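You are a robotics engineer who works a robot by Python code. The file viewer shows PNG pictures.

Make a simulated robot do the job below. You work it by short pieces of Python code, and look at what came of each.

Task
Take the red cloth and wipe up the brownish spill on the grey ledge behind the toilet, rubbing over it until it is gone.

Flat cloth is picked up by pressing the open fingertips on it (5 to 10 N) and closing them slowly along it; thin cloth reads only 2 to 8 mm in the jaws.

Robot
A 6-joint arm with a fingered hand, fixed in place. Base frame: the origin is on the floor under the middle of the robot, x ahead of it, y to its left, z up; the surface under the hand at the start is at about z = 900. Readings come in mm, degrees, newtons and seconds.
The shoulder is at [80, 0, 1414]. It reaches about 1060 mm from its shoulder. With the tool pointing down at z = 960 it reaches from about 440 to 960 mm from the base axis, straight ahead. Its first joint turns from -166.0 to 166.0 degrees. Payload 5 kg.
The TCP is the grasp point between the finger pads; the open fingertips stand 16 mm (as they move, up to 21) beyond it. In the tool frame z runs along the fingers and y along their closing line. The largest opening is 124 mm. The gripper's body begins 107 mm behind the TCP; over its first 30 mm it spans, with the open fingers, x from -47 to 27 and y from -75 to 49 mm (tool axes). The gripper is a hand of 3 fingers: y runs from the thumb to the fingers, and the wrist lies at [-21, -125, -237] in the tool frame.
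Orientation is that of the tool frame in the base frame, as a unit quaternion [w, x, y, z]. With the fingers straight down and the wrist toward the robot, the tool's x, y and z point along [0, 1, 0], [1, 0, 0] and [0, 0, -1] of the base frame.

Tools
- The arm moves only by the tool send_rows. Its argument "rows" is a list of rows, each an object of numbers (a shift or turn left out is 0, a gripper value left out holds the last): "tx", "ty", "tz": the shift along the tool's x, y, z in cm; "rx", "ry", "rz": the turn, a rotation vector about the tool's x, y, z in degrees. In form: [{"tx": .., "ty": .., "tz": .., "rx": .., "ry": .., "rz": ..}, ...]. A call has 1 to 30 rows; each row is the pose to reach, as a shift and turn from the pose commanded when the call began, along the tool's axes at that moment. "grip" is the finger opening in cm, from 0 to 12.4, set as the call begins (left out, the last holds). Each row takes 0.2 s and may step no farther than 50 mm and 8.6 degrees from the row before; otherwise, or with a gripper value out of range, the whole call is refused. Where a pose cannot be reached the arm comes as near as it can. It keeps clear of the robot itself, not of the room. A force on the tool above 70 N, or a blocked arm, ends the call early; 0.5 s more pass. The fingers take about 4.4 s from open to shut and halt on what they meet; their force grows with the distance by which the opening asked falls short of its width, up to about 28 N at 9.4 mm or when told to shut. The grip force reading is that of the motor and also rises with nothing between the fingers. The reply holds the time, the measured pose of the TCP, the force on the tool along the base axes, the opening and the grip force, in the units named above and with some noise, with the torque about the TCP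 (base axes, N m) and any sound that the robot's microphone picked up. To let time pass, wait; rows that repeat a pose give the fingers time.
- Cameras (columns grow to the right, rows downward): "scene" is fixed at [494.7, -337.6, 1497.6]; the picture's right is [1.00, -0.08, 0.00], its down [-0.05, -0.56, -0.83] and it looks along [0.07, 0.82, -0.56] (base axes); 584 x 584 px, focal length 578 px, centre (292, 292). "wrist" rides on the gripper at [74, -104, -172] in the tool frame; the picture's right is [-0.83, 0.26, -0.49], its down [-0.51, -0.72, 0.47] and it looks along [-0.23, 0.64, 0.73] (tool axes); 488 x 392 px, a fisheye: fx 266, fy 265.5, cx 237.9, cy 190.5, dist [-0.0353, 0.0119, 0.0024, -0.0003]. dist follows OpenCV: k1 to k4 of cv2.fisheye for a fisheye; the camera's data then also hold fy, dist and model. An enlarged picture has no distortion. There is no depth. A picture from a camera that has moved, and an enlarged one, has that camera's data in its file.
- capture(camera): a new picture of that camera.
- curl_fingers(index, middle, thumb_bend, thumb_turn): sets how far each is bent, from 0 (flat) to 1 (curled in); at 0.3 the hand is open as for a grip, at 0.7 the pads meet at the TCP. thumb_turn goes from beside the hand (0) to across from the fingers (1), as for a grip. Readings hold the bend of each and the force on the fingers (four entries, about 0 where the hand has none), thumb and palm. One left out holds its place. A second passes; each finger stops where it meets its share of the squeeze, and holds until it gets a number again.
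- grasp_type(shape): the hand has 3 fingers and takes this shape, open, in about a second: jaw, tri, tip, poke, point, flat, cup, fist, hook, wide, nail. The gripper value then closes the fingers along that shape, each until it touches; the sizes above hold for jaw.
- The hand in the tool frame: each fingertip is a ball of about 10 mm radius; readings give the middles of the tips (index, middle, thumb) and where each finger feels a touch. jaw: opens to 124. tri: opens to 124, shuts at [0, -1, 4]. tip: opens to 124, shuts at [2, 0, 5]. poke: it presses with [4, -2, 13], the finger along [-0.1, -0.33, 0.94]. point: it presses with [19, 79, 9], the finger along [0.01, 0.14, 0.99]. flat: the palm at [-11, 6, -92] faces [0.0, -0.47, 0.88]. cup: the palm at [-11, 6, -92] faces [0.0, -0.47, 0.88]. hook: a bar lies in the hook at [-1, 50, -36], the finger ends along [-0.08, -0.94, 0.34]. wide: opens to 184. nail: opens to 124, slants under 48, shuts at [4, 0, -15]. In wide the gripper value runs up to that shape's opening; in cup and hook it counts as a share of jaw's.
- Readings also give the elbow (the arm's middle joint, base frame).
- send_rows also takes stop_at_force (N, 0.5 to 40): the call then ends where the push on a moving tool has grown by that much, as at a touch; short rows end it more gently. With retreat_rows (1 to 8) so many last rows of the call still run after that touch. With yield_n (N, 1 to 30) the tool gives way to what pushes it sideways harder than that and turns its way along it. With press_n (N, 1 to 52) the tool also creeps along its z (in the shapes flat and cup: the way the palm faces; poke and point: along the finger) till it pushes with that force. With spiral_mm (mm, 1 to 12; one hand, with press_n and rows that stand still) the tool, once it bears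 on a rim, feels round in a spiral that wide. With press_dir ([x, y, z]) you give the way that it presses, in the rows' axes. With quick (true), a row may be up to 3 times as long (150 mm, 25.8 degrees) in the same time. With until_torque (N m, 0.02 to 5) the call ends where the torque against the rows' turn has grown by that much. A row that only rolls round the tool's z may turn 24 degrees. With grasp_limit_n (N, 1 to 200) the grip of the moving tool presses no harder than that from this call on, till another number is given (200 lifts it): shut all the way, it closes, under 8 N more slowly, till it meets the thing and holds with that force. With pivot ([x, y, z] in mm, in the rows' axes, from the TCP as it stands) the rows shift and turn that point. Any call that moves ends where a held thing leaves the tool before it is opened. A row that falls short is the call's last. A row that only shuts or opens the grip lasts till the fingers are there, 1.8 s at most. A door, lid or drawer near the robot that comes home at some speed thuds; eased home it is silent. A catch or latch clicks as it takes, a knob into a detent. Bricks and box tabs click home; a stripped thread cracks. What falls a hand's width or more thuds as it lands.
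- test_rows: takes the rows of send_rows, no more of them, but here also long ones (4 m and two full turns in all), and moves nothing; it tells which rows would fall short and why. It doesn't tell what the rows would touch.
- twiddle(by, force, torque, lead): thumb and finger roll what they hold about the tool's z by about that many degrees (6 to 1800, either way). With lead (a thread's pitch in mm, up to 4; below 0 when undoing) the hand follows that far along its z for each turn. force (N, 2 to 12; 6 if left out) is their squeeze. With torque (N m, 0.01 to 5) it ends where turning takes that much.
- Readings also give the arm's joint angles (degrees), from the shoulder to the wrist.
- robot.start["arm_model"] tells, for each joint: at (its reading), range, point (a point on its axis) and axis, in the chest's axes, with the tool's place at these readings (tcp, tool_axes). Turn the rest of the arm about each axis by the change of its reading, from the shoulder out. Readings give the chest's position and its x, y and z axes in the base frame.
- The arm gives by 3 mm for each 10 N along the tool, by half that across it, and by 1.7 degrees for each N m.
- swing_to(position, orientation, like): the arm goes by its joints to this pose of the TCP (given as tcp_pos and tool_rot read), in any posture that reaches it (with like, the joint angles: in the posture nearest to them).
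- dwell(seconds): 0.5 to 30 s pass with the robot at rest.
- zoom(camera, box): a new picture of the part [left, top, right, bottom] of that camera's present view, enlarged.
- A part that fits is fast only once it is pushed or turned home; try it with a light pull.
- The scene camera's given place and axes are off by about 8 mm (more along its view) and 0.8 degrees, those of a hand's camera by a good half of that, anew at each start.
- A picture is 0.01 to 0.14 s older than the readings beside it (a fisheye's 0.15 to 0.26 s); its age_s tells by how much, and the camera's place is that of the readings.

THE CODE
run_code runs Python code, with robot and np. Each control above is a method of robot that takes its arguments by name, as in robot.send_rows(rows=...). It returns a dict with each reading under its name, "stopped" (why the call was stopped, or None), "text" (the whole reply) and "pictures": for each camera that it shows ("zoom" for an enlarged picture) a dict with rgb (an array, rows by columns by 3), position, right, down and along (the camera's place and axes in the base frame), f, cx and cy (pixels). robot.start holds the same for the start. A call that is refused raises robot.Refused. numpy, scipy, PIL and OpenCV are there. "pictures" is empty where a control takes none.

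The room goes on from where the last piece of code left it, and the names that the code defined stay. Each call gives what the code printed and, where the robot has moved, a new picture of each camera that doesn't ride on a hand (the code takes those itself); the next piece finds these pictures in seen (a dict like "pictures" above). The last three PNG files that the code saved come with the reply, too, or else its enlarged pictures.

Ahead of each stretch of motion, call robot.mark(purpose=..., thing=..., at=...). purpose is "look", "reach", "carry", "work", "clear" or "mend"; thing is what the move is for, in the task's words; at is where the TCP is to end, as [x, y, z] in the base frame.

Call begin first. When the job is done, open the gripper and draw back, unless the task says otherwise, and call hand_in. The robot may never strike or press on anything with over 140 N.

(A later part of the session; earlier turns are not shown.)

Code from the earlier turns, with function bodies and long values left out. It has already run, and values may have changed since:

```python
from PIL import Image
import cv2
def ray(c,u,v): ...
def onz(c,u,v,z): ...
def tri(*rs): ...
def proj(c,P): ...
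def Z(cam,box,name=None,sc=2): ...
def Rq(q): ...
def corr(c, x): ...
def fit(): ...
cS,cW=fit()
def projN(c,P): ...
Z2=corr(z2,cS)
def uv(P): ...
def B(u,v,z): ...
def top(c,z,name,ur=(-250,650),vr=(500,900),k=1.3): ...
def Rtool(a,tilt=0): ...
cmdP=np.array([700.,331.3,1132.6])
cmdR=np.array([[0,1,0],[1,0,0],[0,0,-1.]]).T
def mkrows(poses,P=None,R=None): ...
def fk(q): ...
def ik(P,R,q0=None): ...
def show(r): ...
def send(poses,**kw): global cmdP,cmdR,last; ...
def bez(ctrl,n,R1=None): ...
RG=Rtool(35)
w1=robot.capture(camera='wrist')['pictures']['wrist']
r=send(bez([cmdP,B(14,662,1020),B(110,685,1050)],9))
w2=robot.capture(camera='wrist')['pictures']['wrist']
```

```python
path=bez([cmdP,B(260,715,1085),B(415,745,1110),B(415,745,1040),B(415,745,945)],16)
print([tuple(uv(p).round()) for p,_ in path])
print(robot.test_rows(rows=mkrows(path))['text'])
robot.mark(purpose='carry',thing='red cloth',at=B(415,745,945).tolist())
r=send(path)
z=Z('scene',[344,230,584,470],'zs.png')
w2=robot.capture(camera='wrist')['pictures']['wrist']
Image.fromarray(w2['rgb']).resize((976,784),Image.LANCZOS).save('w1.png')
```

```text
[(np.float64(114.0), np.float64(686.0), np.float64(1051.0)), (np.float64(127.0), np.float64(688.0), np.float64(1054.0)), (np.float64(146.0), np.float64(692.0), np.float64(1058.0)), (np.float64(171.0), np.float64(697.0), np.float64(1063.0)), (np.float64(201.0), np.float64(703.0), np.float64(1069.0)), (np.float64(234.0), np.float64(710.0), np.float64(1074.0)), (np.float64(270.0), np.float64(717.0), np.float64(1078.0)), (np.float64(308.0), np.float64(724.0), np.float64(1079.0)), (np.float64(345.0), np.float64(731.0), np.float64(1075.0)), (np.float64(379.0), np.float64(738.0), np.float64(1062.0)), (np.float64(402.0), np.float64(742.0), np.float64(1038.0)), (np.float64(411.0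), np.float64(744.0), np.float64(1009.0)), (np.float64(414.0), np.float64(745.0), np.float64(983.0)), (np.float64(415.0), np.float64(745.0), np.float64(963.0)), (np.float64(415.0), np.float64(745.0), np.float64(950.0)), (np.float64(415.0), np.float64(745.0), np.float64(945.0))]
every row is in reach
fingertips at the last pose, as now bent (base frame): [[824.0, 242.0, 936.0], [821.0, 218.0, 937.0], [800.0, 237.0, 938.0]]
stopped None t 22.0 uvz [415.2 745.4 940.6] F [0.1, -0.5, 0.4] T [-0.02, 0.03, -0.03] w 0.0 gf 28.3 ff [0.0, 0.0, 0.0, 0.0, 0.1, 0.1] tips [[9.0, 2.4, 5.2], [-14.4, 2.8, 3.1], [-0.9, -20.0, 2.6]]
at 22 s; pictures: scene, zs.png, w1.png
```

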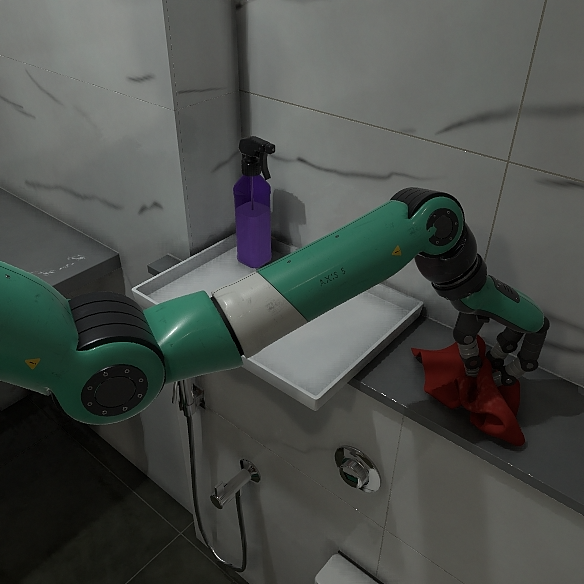

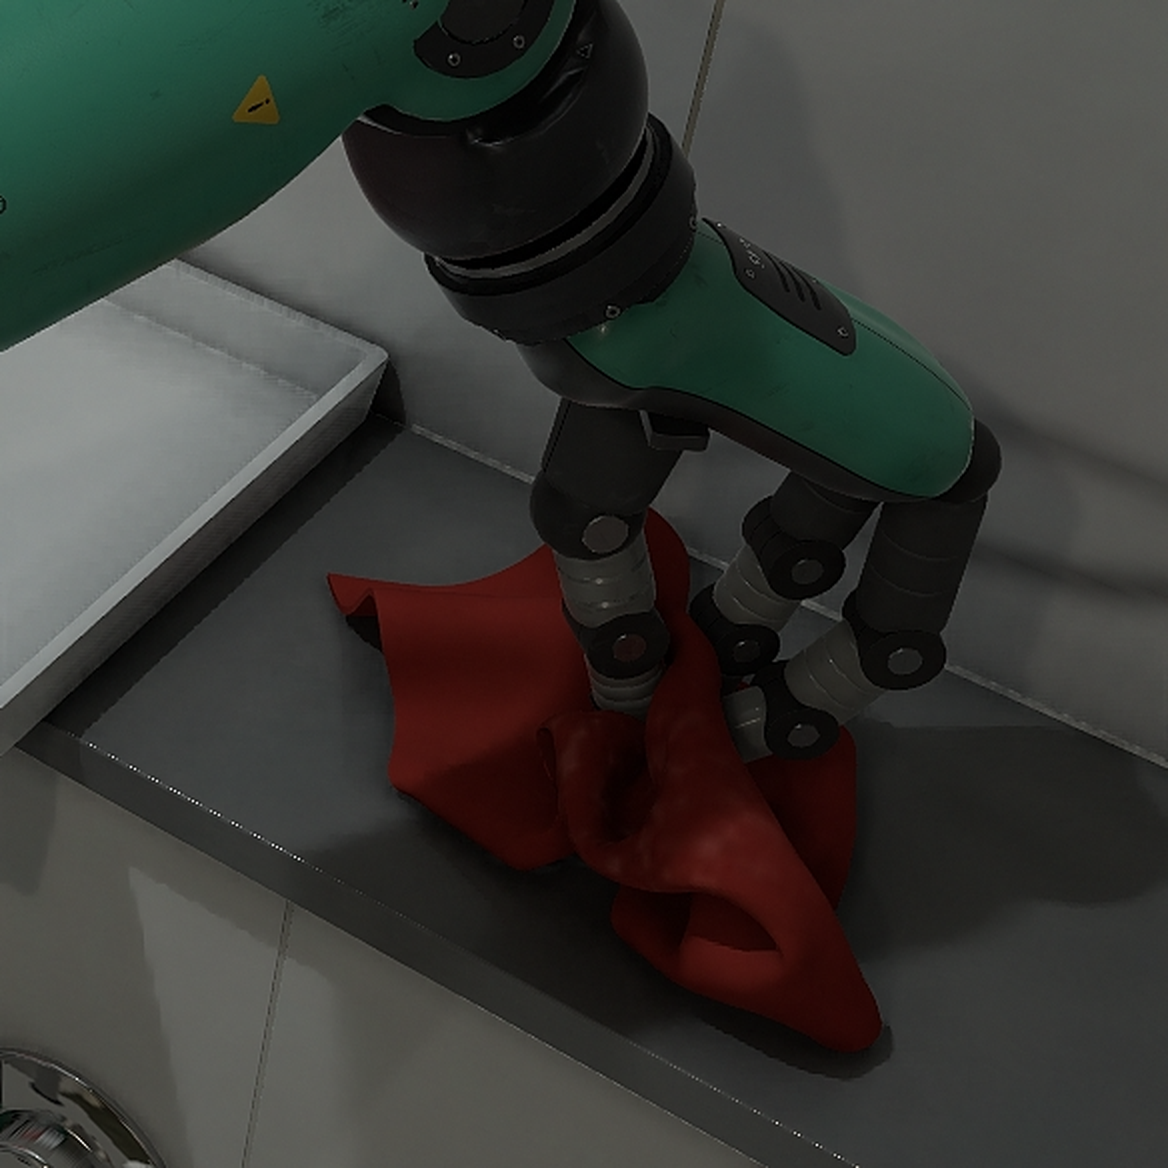

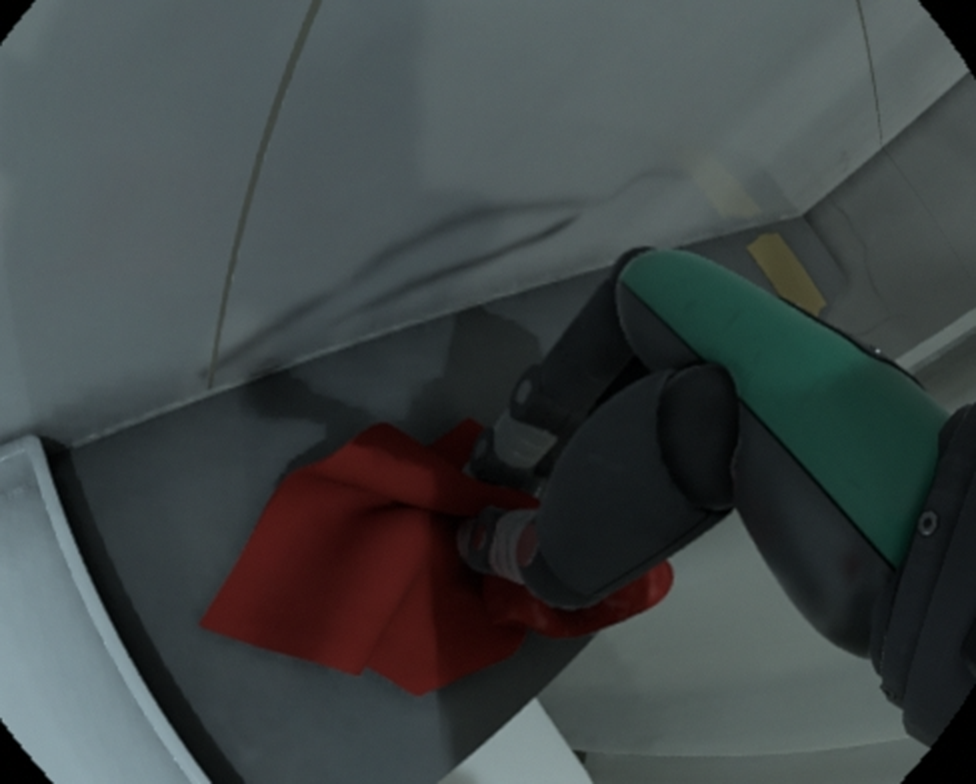

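```python
robot.mark(purpose='work',thing='brownish spill',at=B(415,745,920).tolist())
r=send([(B(415,745,z),RG) for z in (938,933,928,924,920,916,912)],stop_at_force=4)
z=Z('scene',[344,230,584,470],'zs.png')
w2=robot.capture(camera='wrist')['pictures']['wrist']
top(corr(w2,cW),901,'t1.png',(200,650),(600,880),2)
```

```text
stopped stopped in row 7: the force on the tool changed by as much as was asked; the commanded pose now lies on the row's line, as far along as the tool got t 23.9 uvz [415.5 745.1 920.3] F [0.0, -0.1, 1.5] T [-0.04, 0.05, -0.02] w 0.0 gf 28.4 ff [0.0, 0.1, 0.0, 0.0, 0.0, 0.0] tips [[9.0, 2.4, 5.2], [-14.3, 1.9, 3.9], [-0.9, -20.0, 2.6]]
at 24 s; pictures: scene, zs.png, t1.png
```

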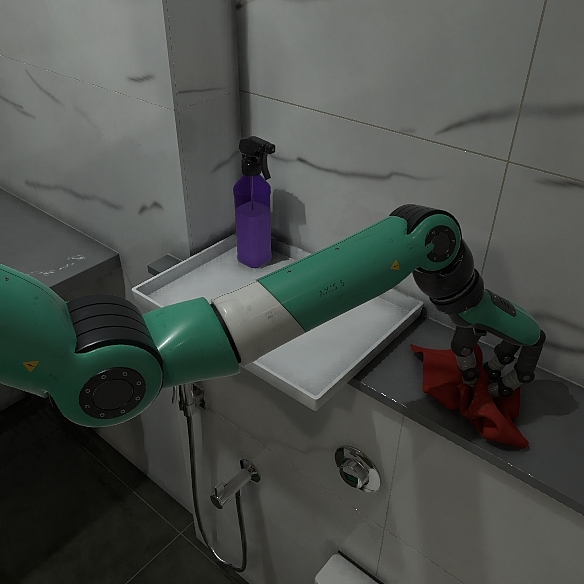

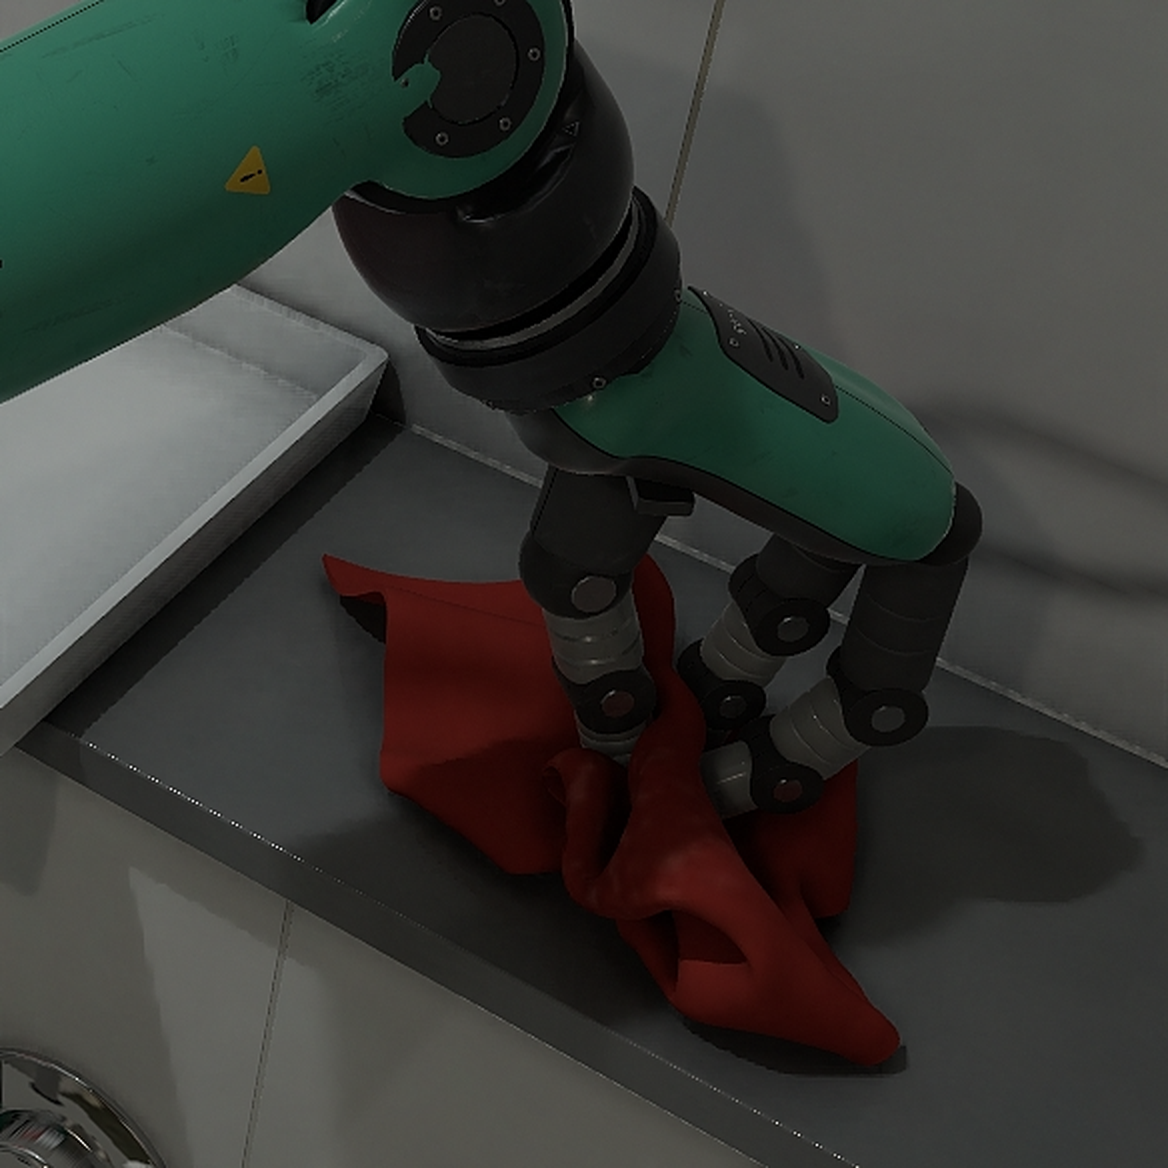

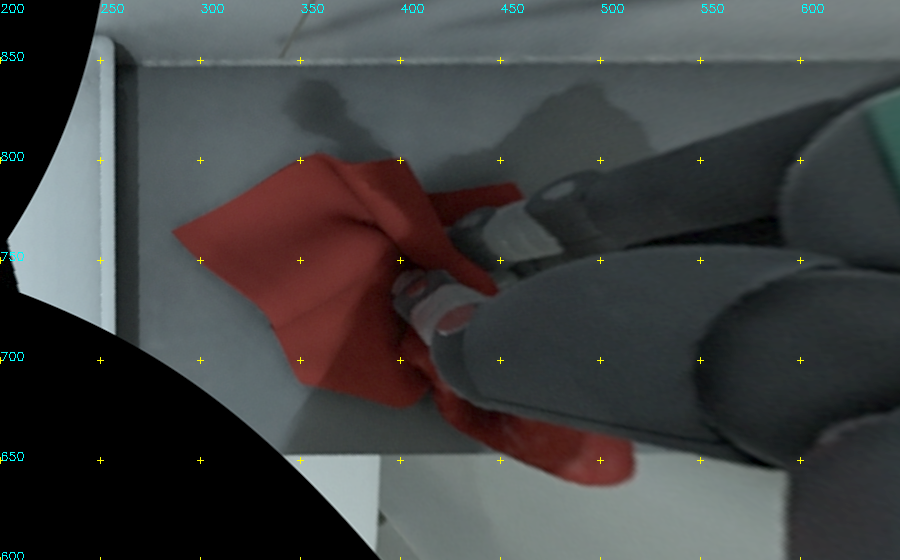

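```python
def rub(pts,f=8):
    global cmdP
    z=cmdP[2]
    poses=[(B(u,v,z),cmdR) for u,v in pts]
    robot.mark(purpose='work',thing='brownish spill',at=poses[-1][0].tolist())
    r=send(poses,press_n=f)
    if not r['stopped']: cmdP=np.r_[poses[-1][0][:2],r['tcp_pos'][2]]
    return r
def lane(u0,u1,v,vn,n=5):
    out=[]
    for i in range(1,n+1):
        t=i/n; f=0.5*t+0.5*(1-np.cos(np.pi*t))/2
        out.append((u0+(u1-u0)*f, v if i<n else (v+vn)/2))
    return out
pts=[(412,746),(400,749),(382,757),(370,770)]+lane(370,472,779,760)+lane(472,366,760,741)+lane(366,480,741,722)+lane(480,368,722,703)+lane(368,470,703,703,6)
print(len(pts))
r=rub(pts)
print(r['text'])
z=Z('scene',[344,230,584,470],'zs.png')
w2=robot.capture(camera='wrist')['pictures']['wrist']
top(corr(w2,cW),901,'t1.png',(200,650),(600,880),2)
```

```text
30
stopped None t 30.4 uvz [468.  704.  918.8] F [-1.7, 1.8, 7.9] T [0.02, 0.13, -0.06] w 0.0 gf 28.1 ff [0.0, 0.1, 0.0, 0.1, 0.0, 0.1] tips [[9.0, 2.4, 5.2], [-14.3, 1.9, 3.9], [-0.9, -20.0, 2.6]]
time: 30.4
tcp_pos: [828.5, 167.9, 918.8]
tool_rot: [-0.001, 0.766, 0.643, -0.001]
force: [-1.7, 1.8, 7.9]
torque: [0.02, 0.13, -0.06]
gripper_width: 0.0
grasp_force: 28.1
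shape: jaw
bend: [0.7, 0.72, 0.64, 1.0]
finger forces: [0.0, 0.1, 0.0, 0.1, 0.0, 0.1]
fingertips: [[9.0, 2.4, 5.2], [-14.3, 1.9, 3.9], [-0.9, -20.0, 2.6]]
joint angles: [-15.1, 36.5, 0.0, 67.7, -15.6, -70.7, 25.9]
elbow: [346.7, 74.8, 1106.6]
joints allow a turn about the tool's z of: [60.0, -80.0]
chest position: [-0.2, 0.4, 1413.4]
chest axes: [[1.0, 0.0, 0.0004], [0.0, 1.0, -0.0001], [-0.0004, 0.0001, 1.0]]
at 30 s; pictures: scene, zs.png, t1.png
```

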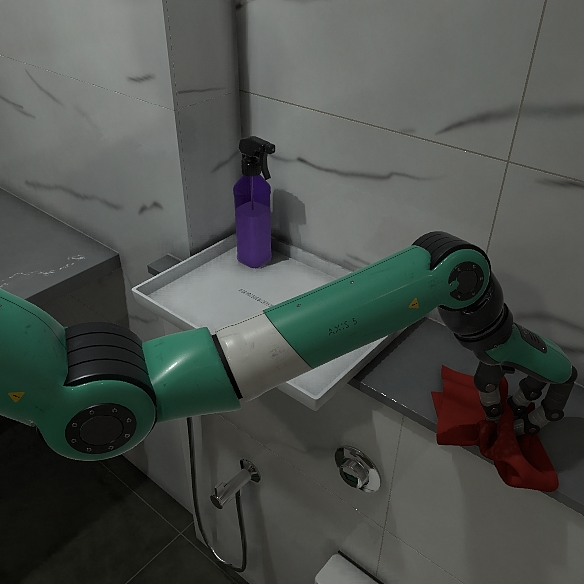

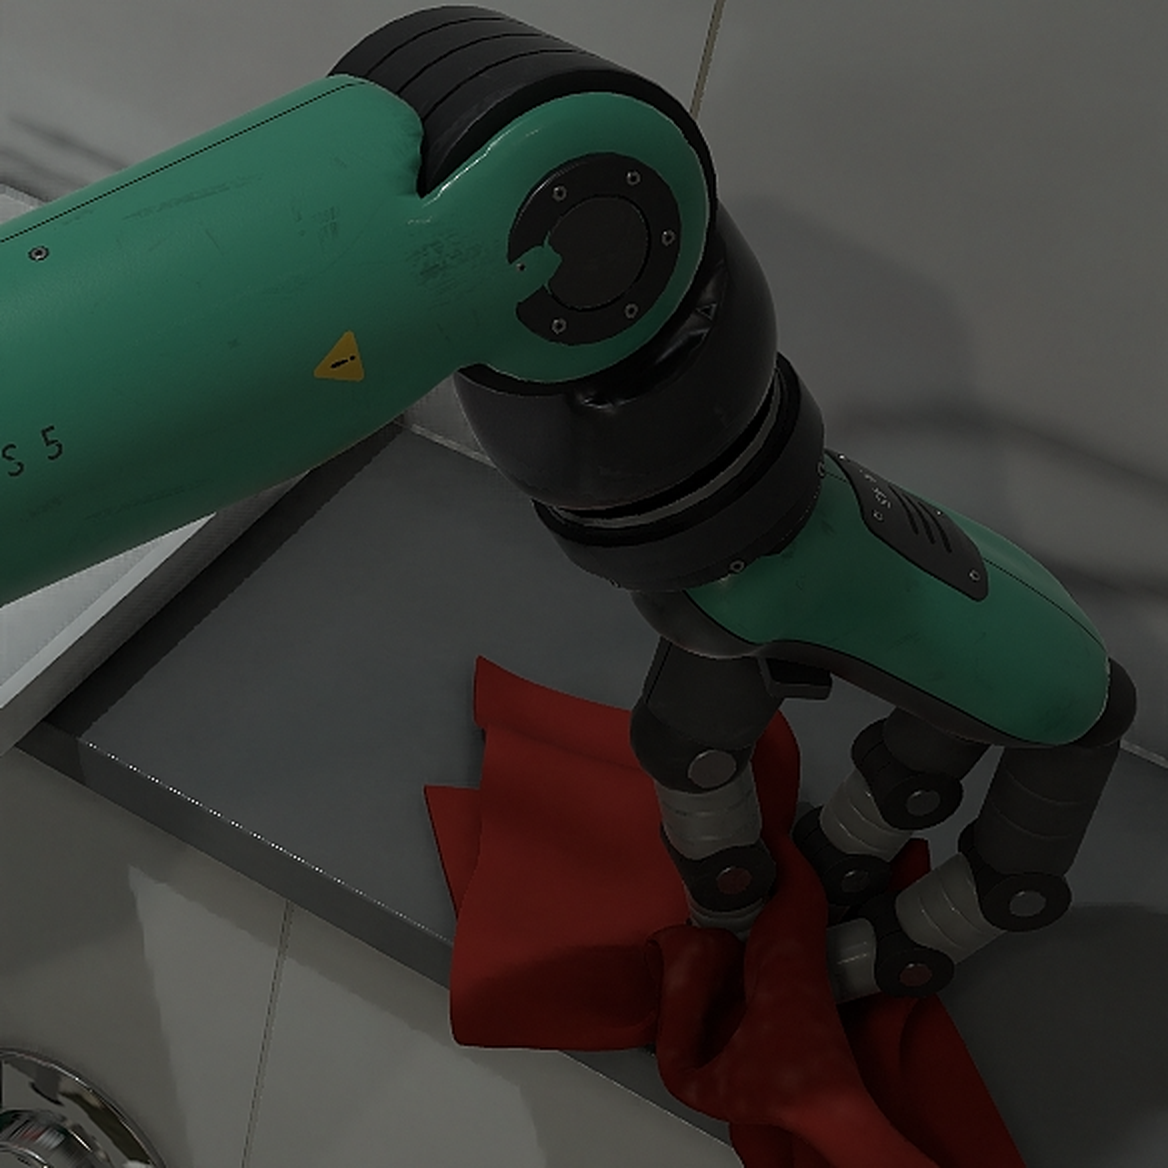

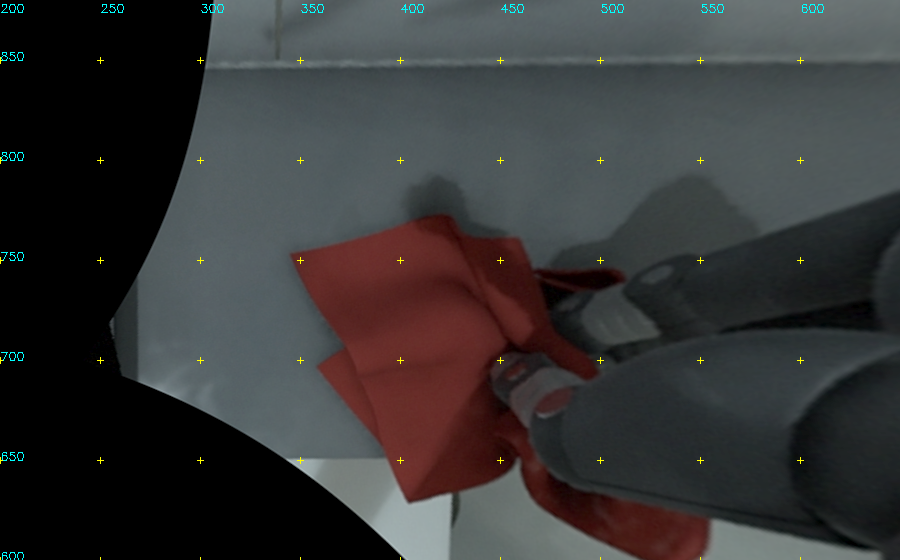

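```python
c=proj(corr(w2,cW),B(410,770,901));print(c)
zz=Z('wrist',[int(c[0]-70),int(c[1]-70),int(c[0]+70),int(c[1]+70)],'zs.png')
im=top(corr(zz,cW),901,None,(300,520),(660,860),4)
ref=top(Z2,901,None,(300,520),(660,860),4)
Image.fromarray(np.hstack([im,ref])).save('t1.png')
```

```text
[146.84 213.45]
at 30 s; pictures: zs.png, t1.png
```

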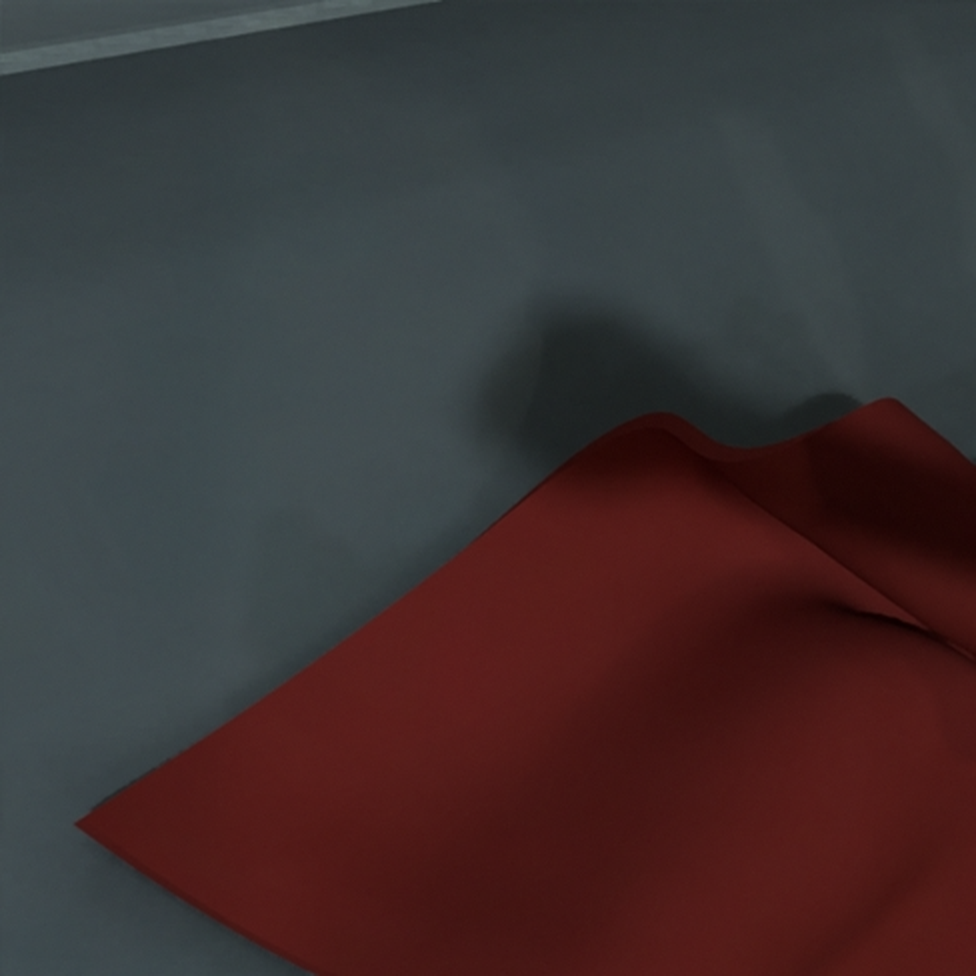

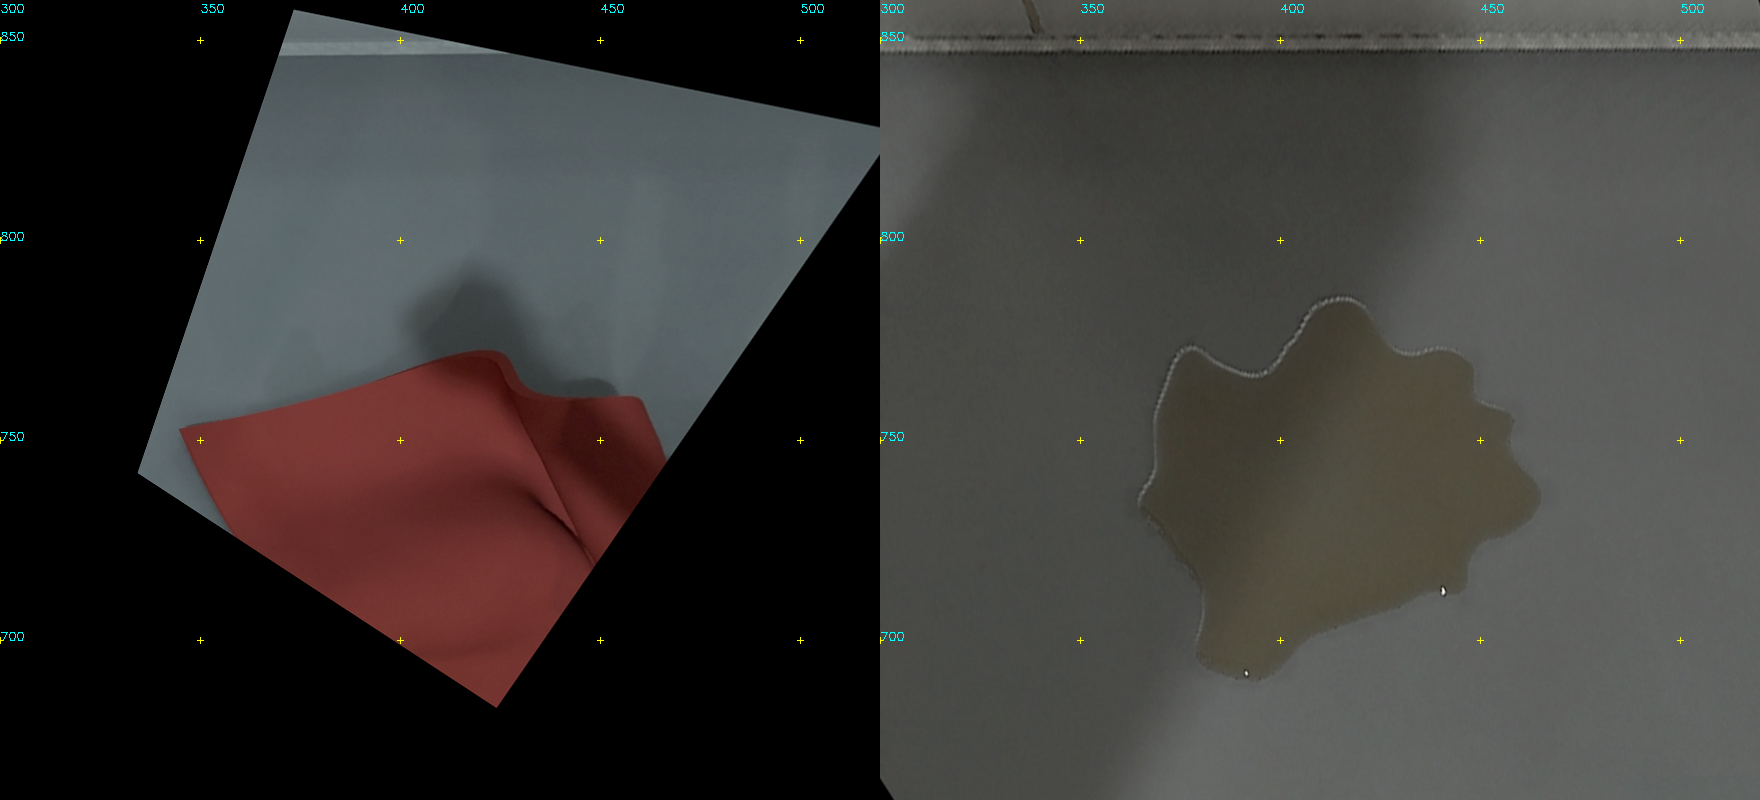

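```python
pts=lane(470,368,696,714,6)+lane(368,478,714,732,6)+lane(478,360,732,751,6)+lane(360,476,751,774,6)+lane(476,360,774,766,6)
r=rub(pts)
z=Z('scene',[344,230,584,470],'zs.png')
w2=robot.capture(camera='wrist')['pictures']['wrist']
top(corr(w2,cW),901,'t1.png',(200,650),(600,880),2)
```

```text
stopped None t 36.9 uvz [362.4 771.2 918.8] F [3.4, -0.8, 8.6] T [-0.06, 0.07, 0.03] w 0.0 gf 27.7 ff [0.0, 0.0, 0.0, 0.0, 0.0, 0.0] tips [[9.0, 2.4, 5.2], [-14.3, 1.9, 3.9], [-0.9, -20.0, 2.6]]
at 37 s; pictures: scene, zs.png, t1.png
```

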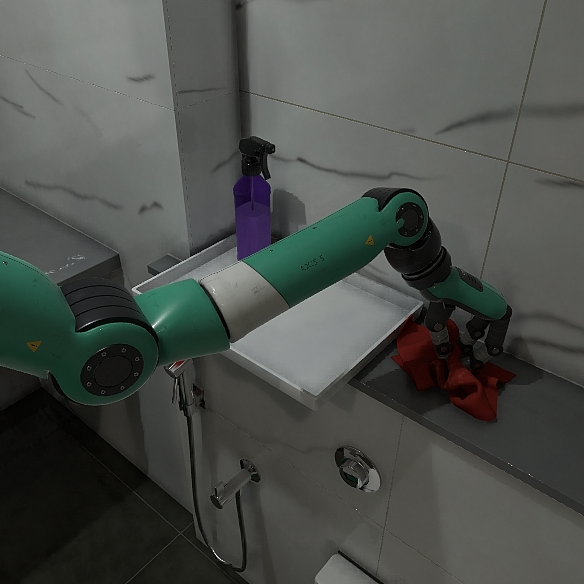

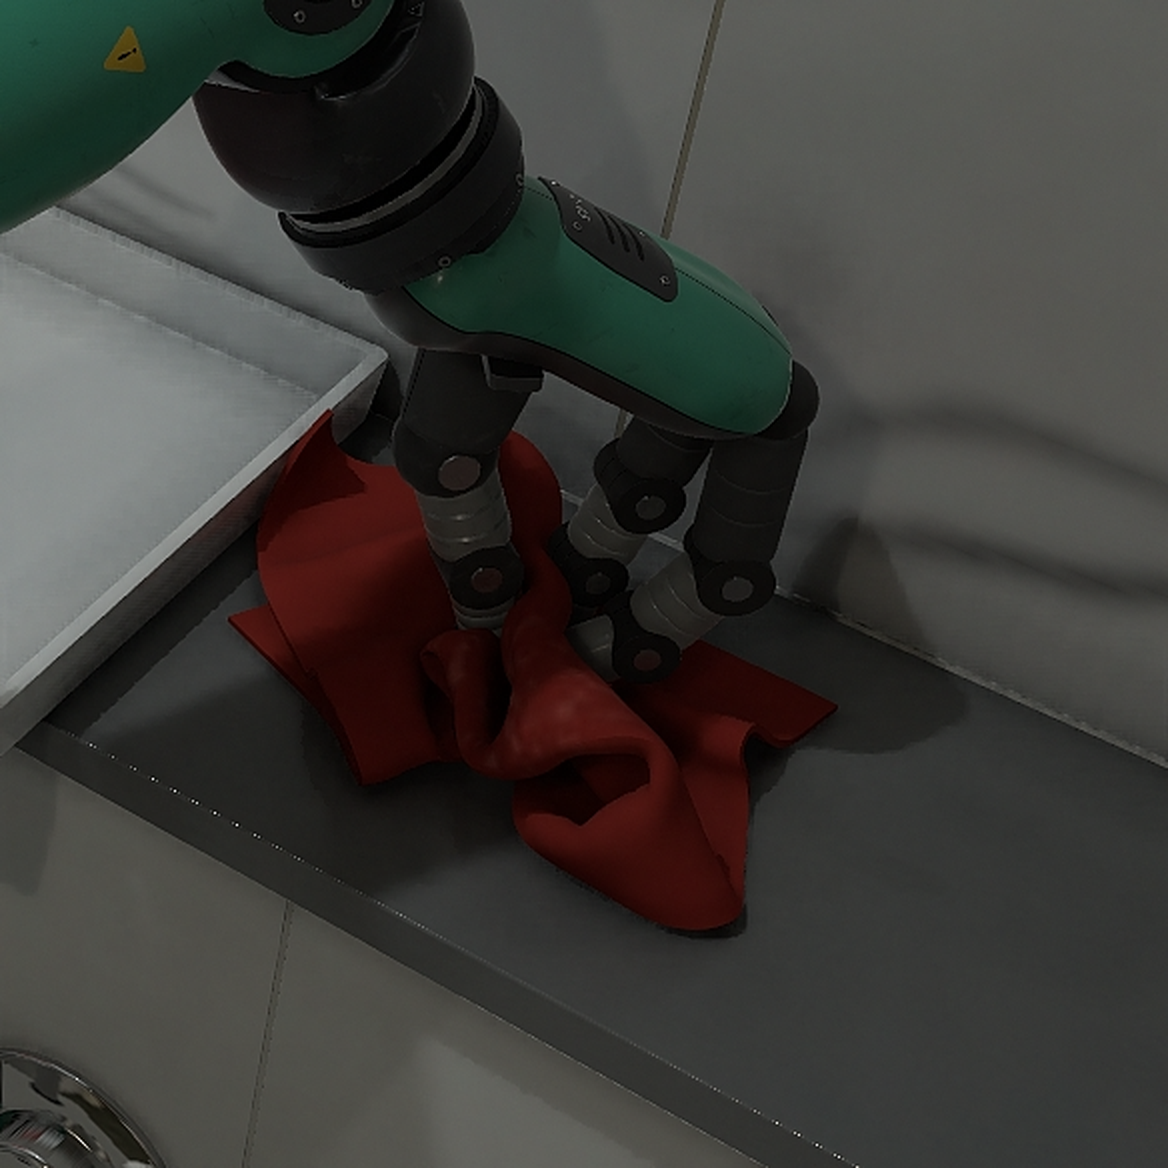

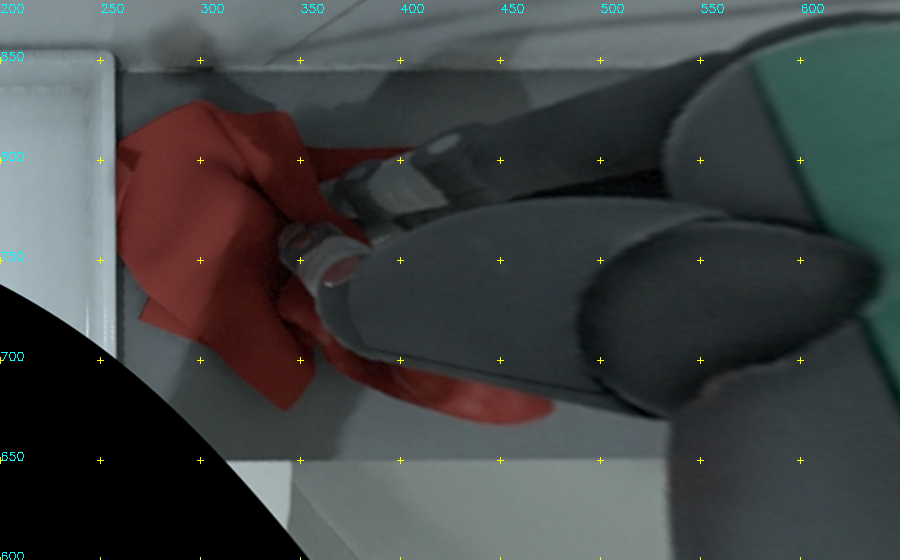

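```python
robot.mark(purpose='carry',thing='red cloth',at=B(320,745,1070).tolist())
r=send(bez([cmdP,B(365,762,1040),B(320,745,1070)],9))
zc=Z('scene',[384,290,584,490],'zs.png')
zd=Z('scene',[425,340,535,450],None)
im=top(corr(zd,cS),901,None,(300,520),(640,860),4)
ref=top(Z2,901,None,(300,520),(640,860),4)
Image.fromarray(np.hstack([im,ref])).save('t1.png')
a=cv2.GaussianBlur(zd['rgb'].astype('f4'),(0,0),1.5)
e=np.clip((a-30)*6,0,255).astype('u1')
rb=np.clip(128+(a[...,0]-a[...,2])*15,0,255).astype('u1')
Image.fromarray(np.hstack([e,np.dstack([rb]*3)])).save('e.png')
```

```text
stopped None t 39.0 uvz [ 317.6  745.4 1063.2] F [0.0, -0.4, 0.5] T [0.0, 0.02, -0.03] w 0.0 gf 28.2 ff [0.0, 0.1, 0.0, 0.0, 0.0, 0.0] tips [[9.0, 2.4, 5.2], [-14.3, 1.9, 3.9], [-0.9, -20.0, 2.6]]
at 40 s; pictures: scene, zs.png, t1.png, e.png
```

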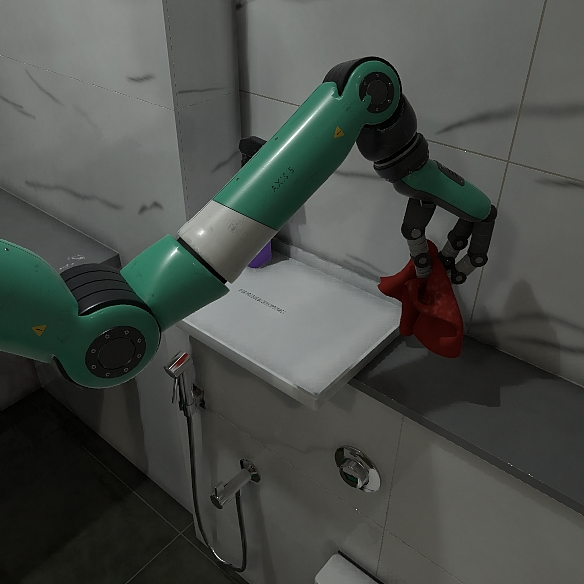

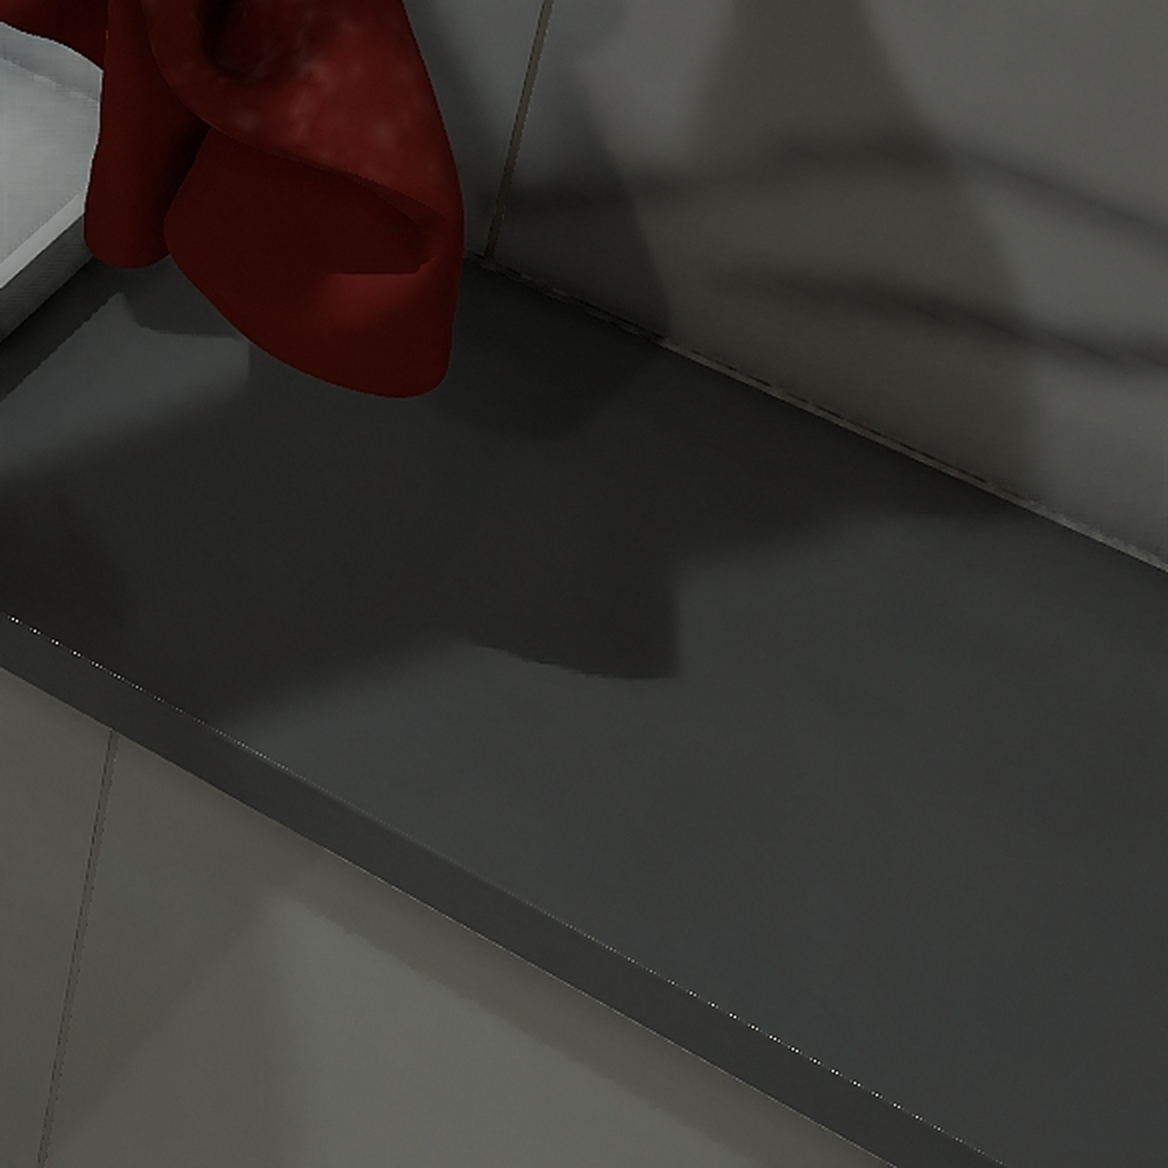

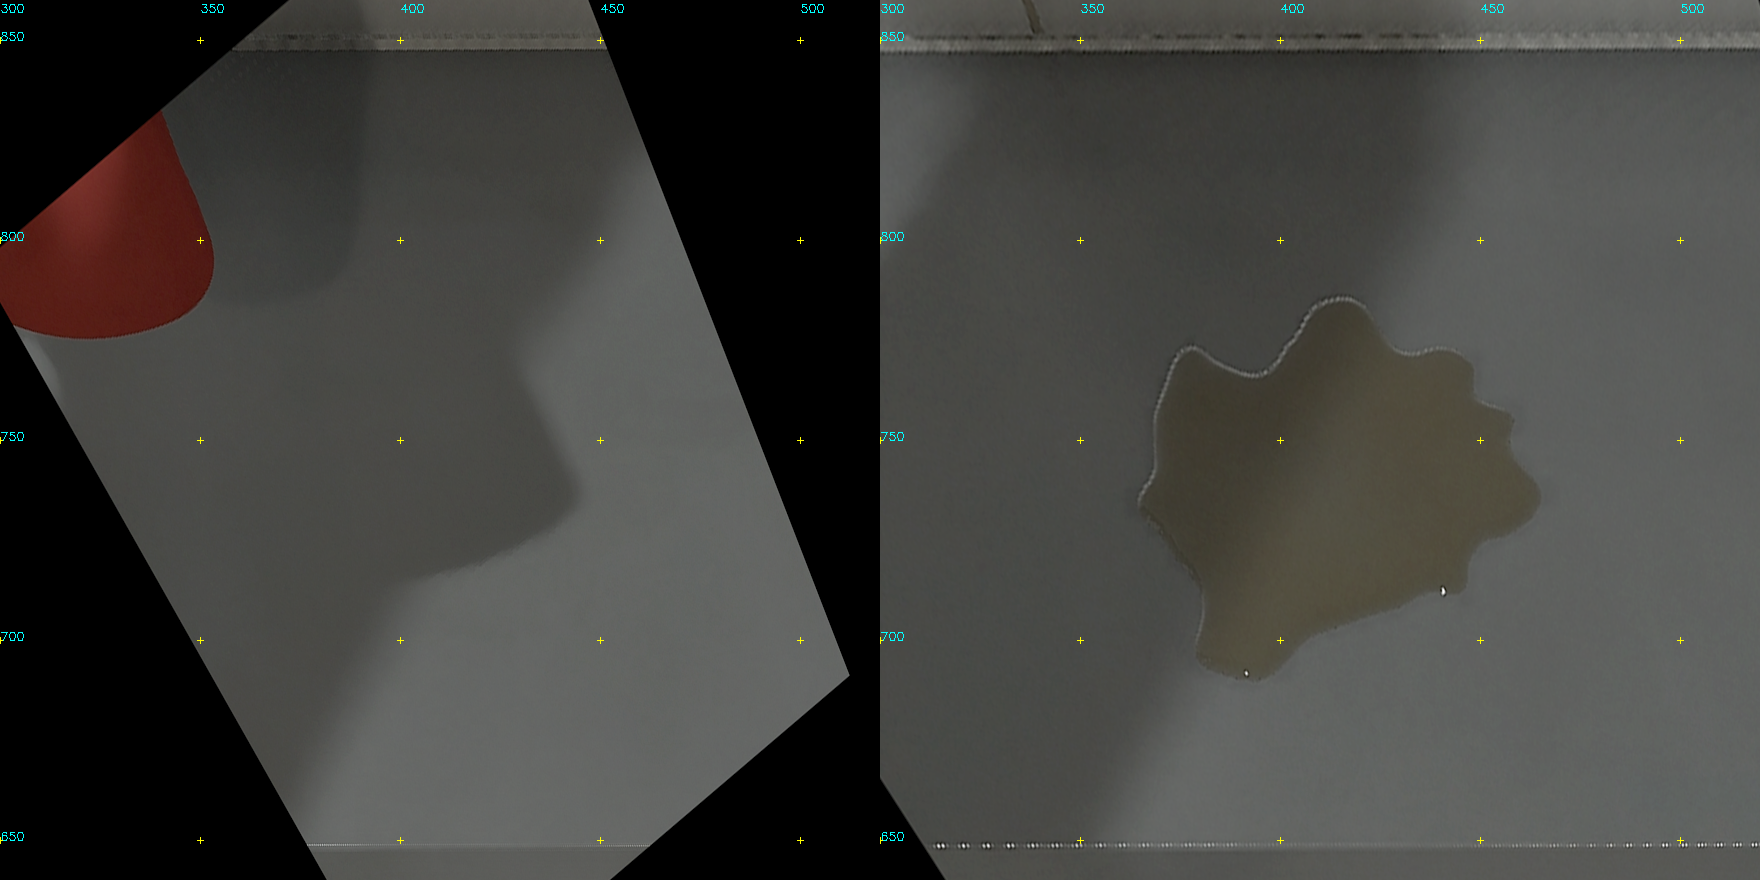

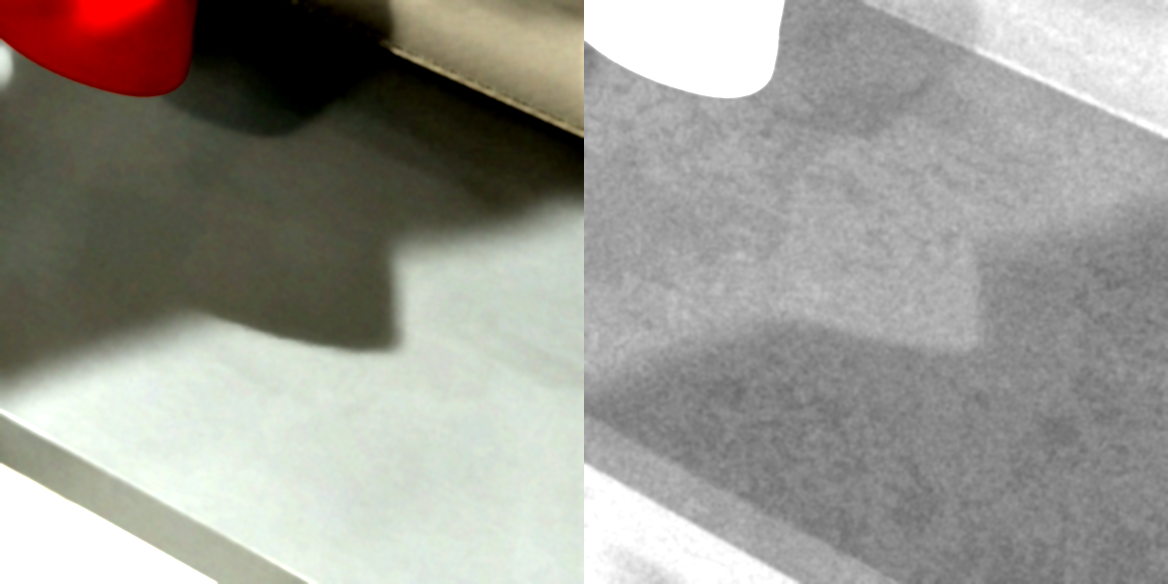

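```python
path=bez([cmdP,B(200,705,1080),B(18,674,1085),B(18,674,1020),B(18,674,934)],17)
print([uv(p).round().tolist() for p,_ in path])
t=robot.test_rows(rows=mkrows(path))['text'];print(t)
if t.startswith('every'):
    robot.mark(purpose='carry',thing='red cloth',at=path[-1][0].tolist())
    r=send(path)
z=Z('scene',[110,150,370,410],'zs.png')
zc=Z('scene',[384,290,584,490],'zc.png')
zd=Z('scene',[415,330,545,460],None)
a=cv2.GaussianBlur(zd['rgb'].astype('f4'),(0,0),1.5)
e=np.clip((a-np.median(a,axis=(0,1)))*8+128,0,255).astype('u1')
rb=np.clip(128+(a[...,0]-a[...,2])*15,0,255).astype('u1')
Image.fromarray(np.hstack([e,np.dstack([rb]*3)])).save('e.png')
```

```text
[[316.0, 744.0, 1070.0], [306.0, 740.0, 1071.0], [289.0, 735.0, 1072.0], [267.0, 729.0, 1074.0], [240.0, 722.0, 1075.0], [210.0, 714.0, 1075.0], [178.0, 707.0, 1074.0], [144.0, 699.0, 1071.0], [110.0, 692.0, 1065.0], [78.0, 685.0, 1055.0], [50.0, 680.0, 1039.0], [31.0, 676.0, 1015.0], [22.0, 675.0, 990.0], [19.0, 674.0, 967.0], [18.0, 674.0, 949.0], [18.0, 674.0, 938.0], [18.0, 674.0, 934.0]]
every row is in reach
fingertips at the last pose, as now bent (base frame): [[492.0, 473.0, 923.0], [488.0, 451.0, 924.0], [469.0, 468.0, 925.0]]
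stopped None t 44.2 uvz [ 19.8 674.1 928.9] F [0.4, -0.1, 1.2] T [-0.01, 0.04, -0.01] w 0.0 gf 28.1 ff [0.0, 0.1, 0.0, 0.0, 0.0, 0.0] tips [[9.0, 2.4, 5.2], [-14.3, 1.9, 3.9], [-0.9, -20.0, 2.6]]
at 44 s; pictures: scene, zs.png, zc.png, e.png
```

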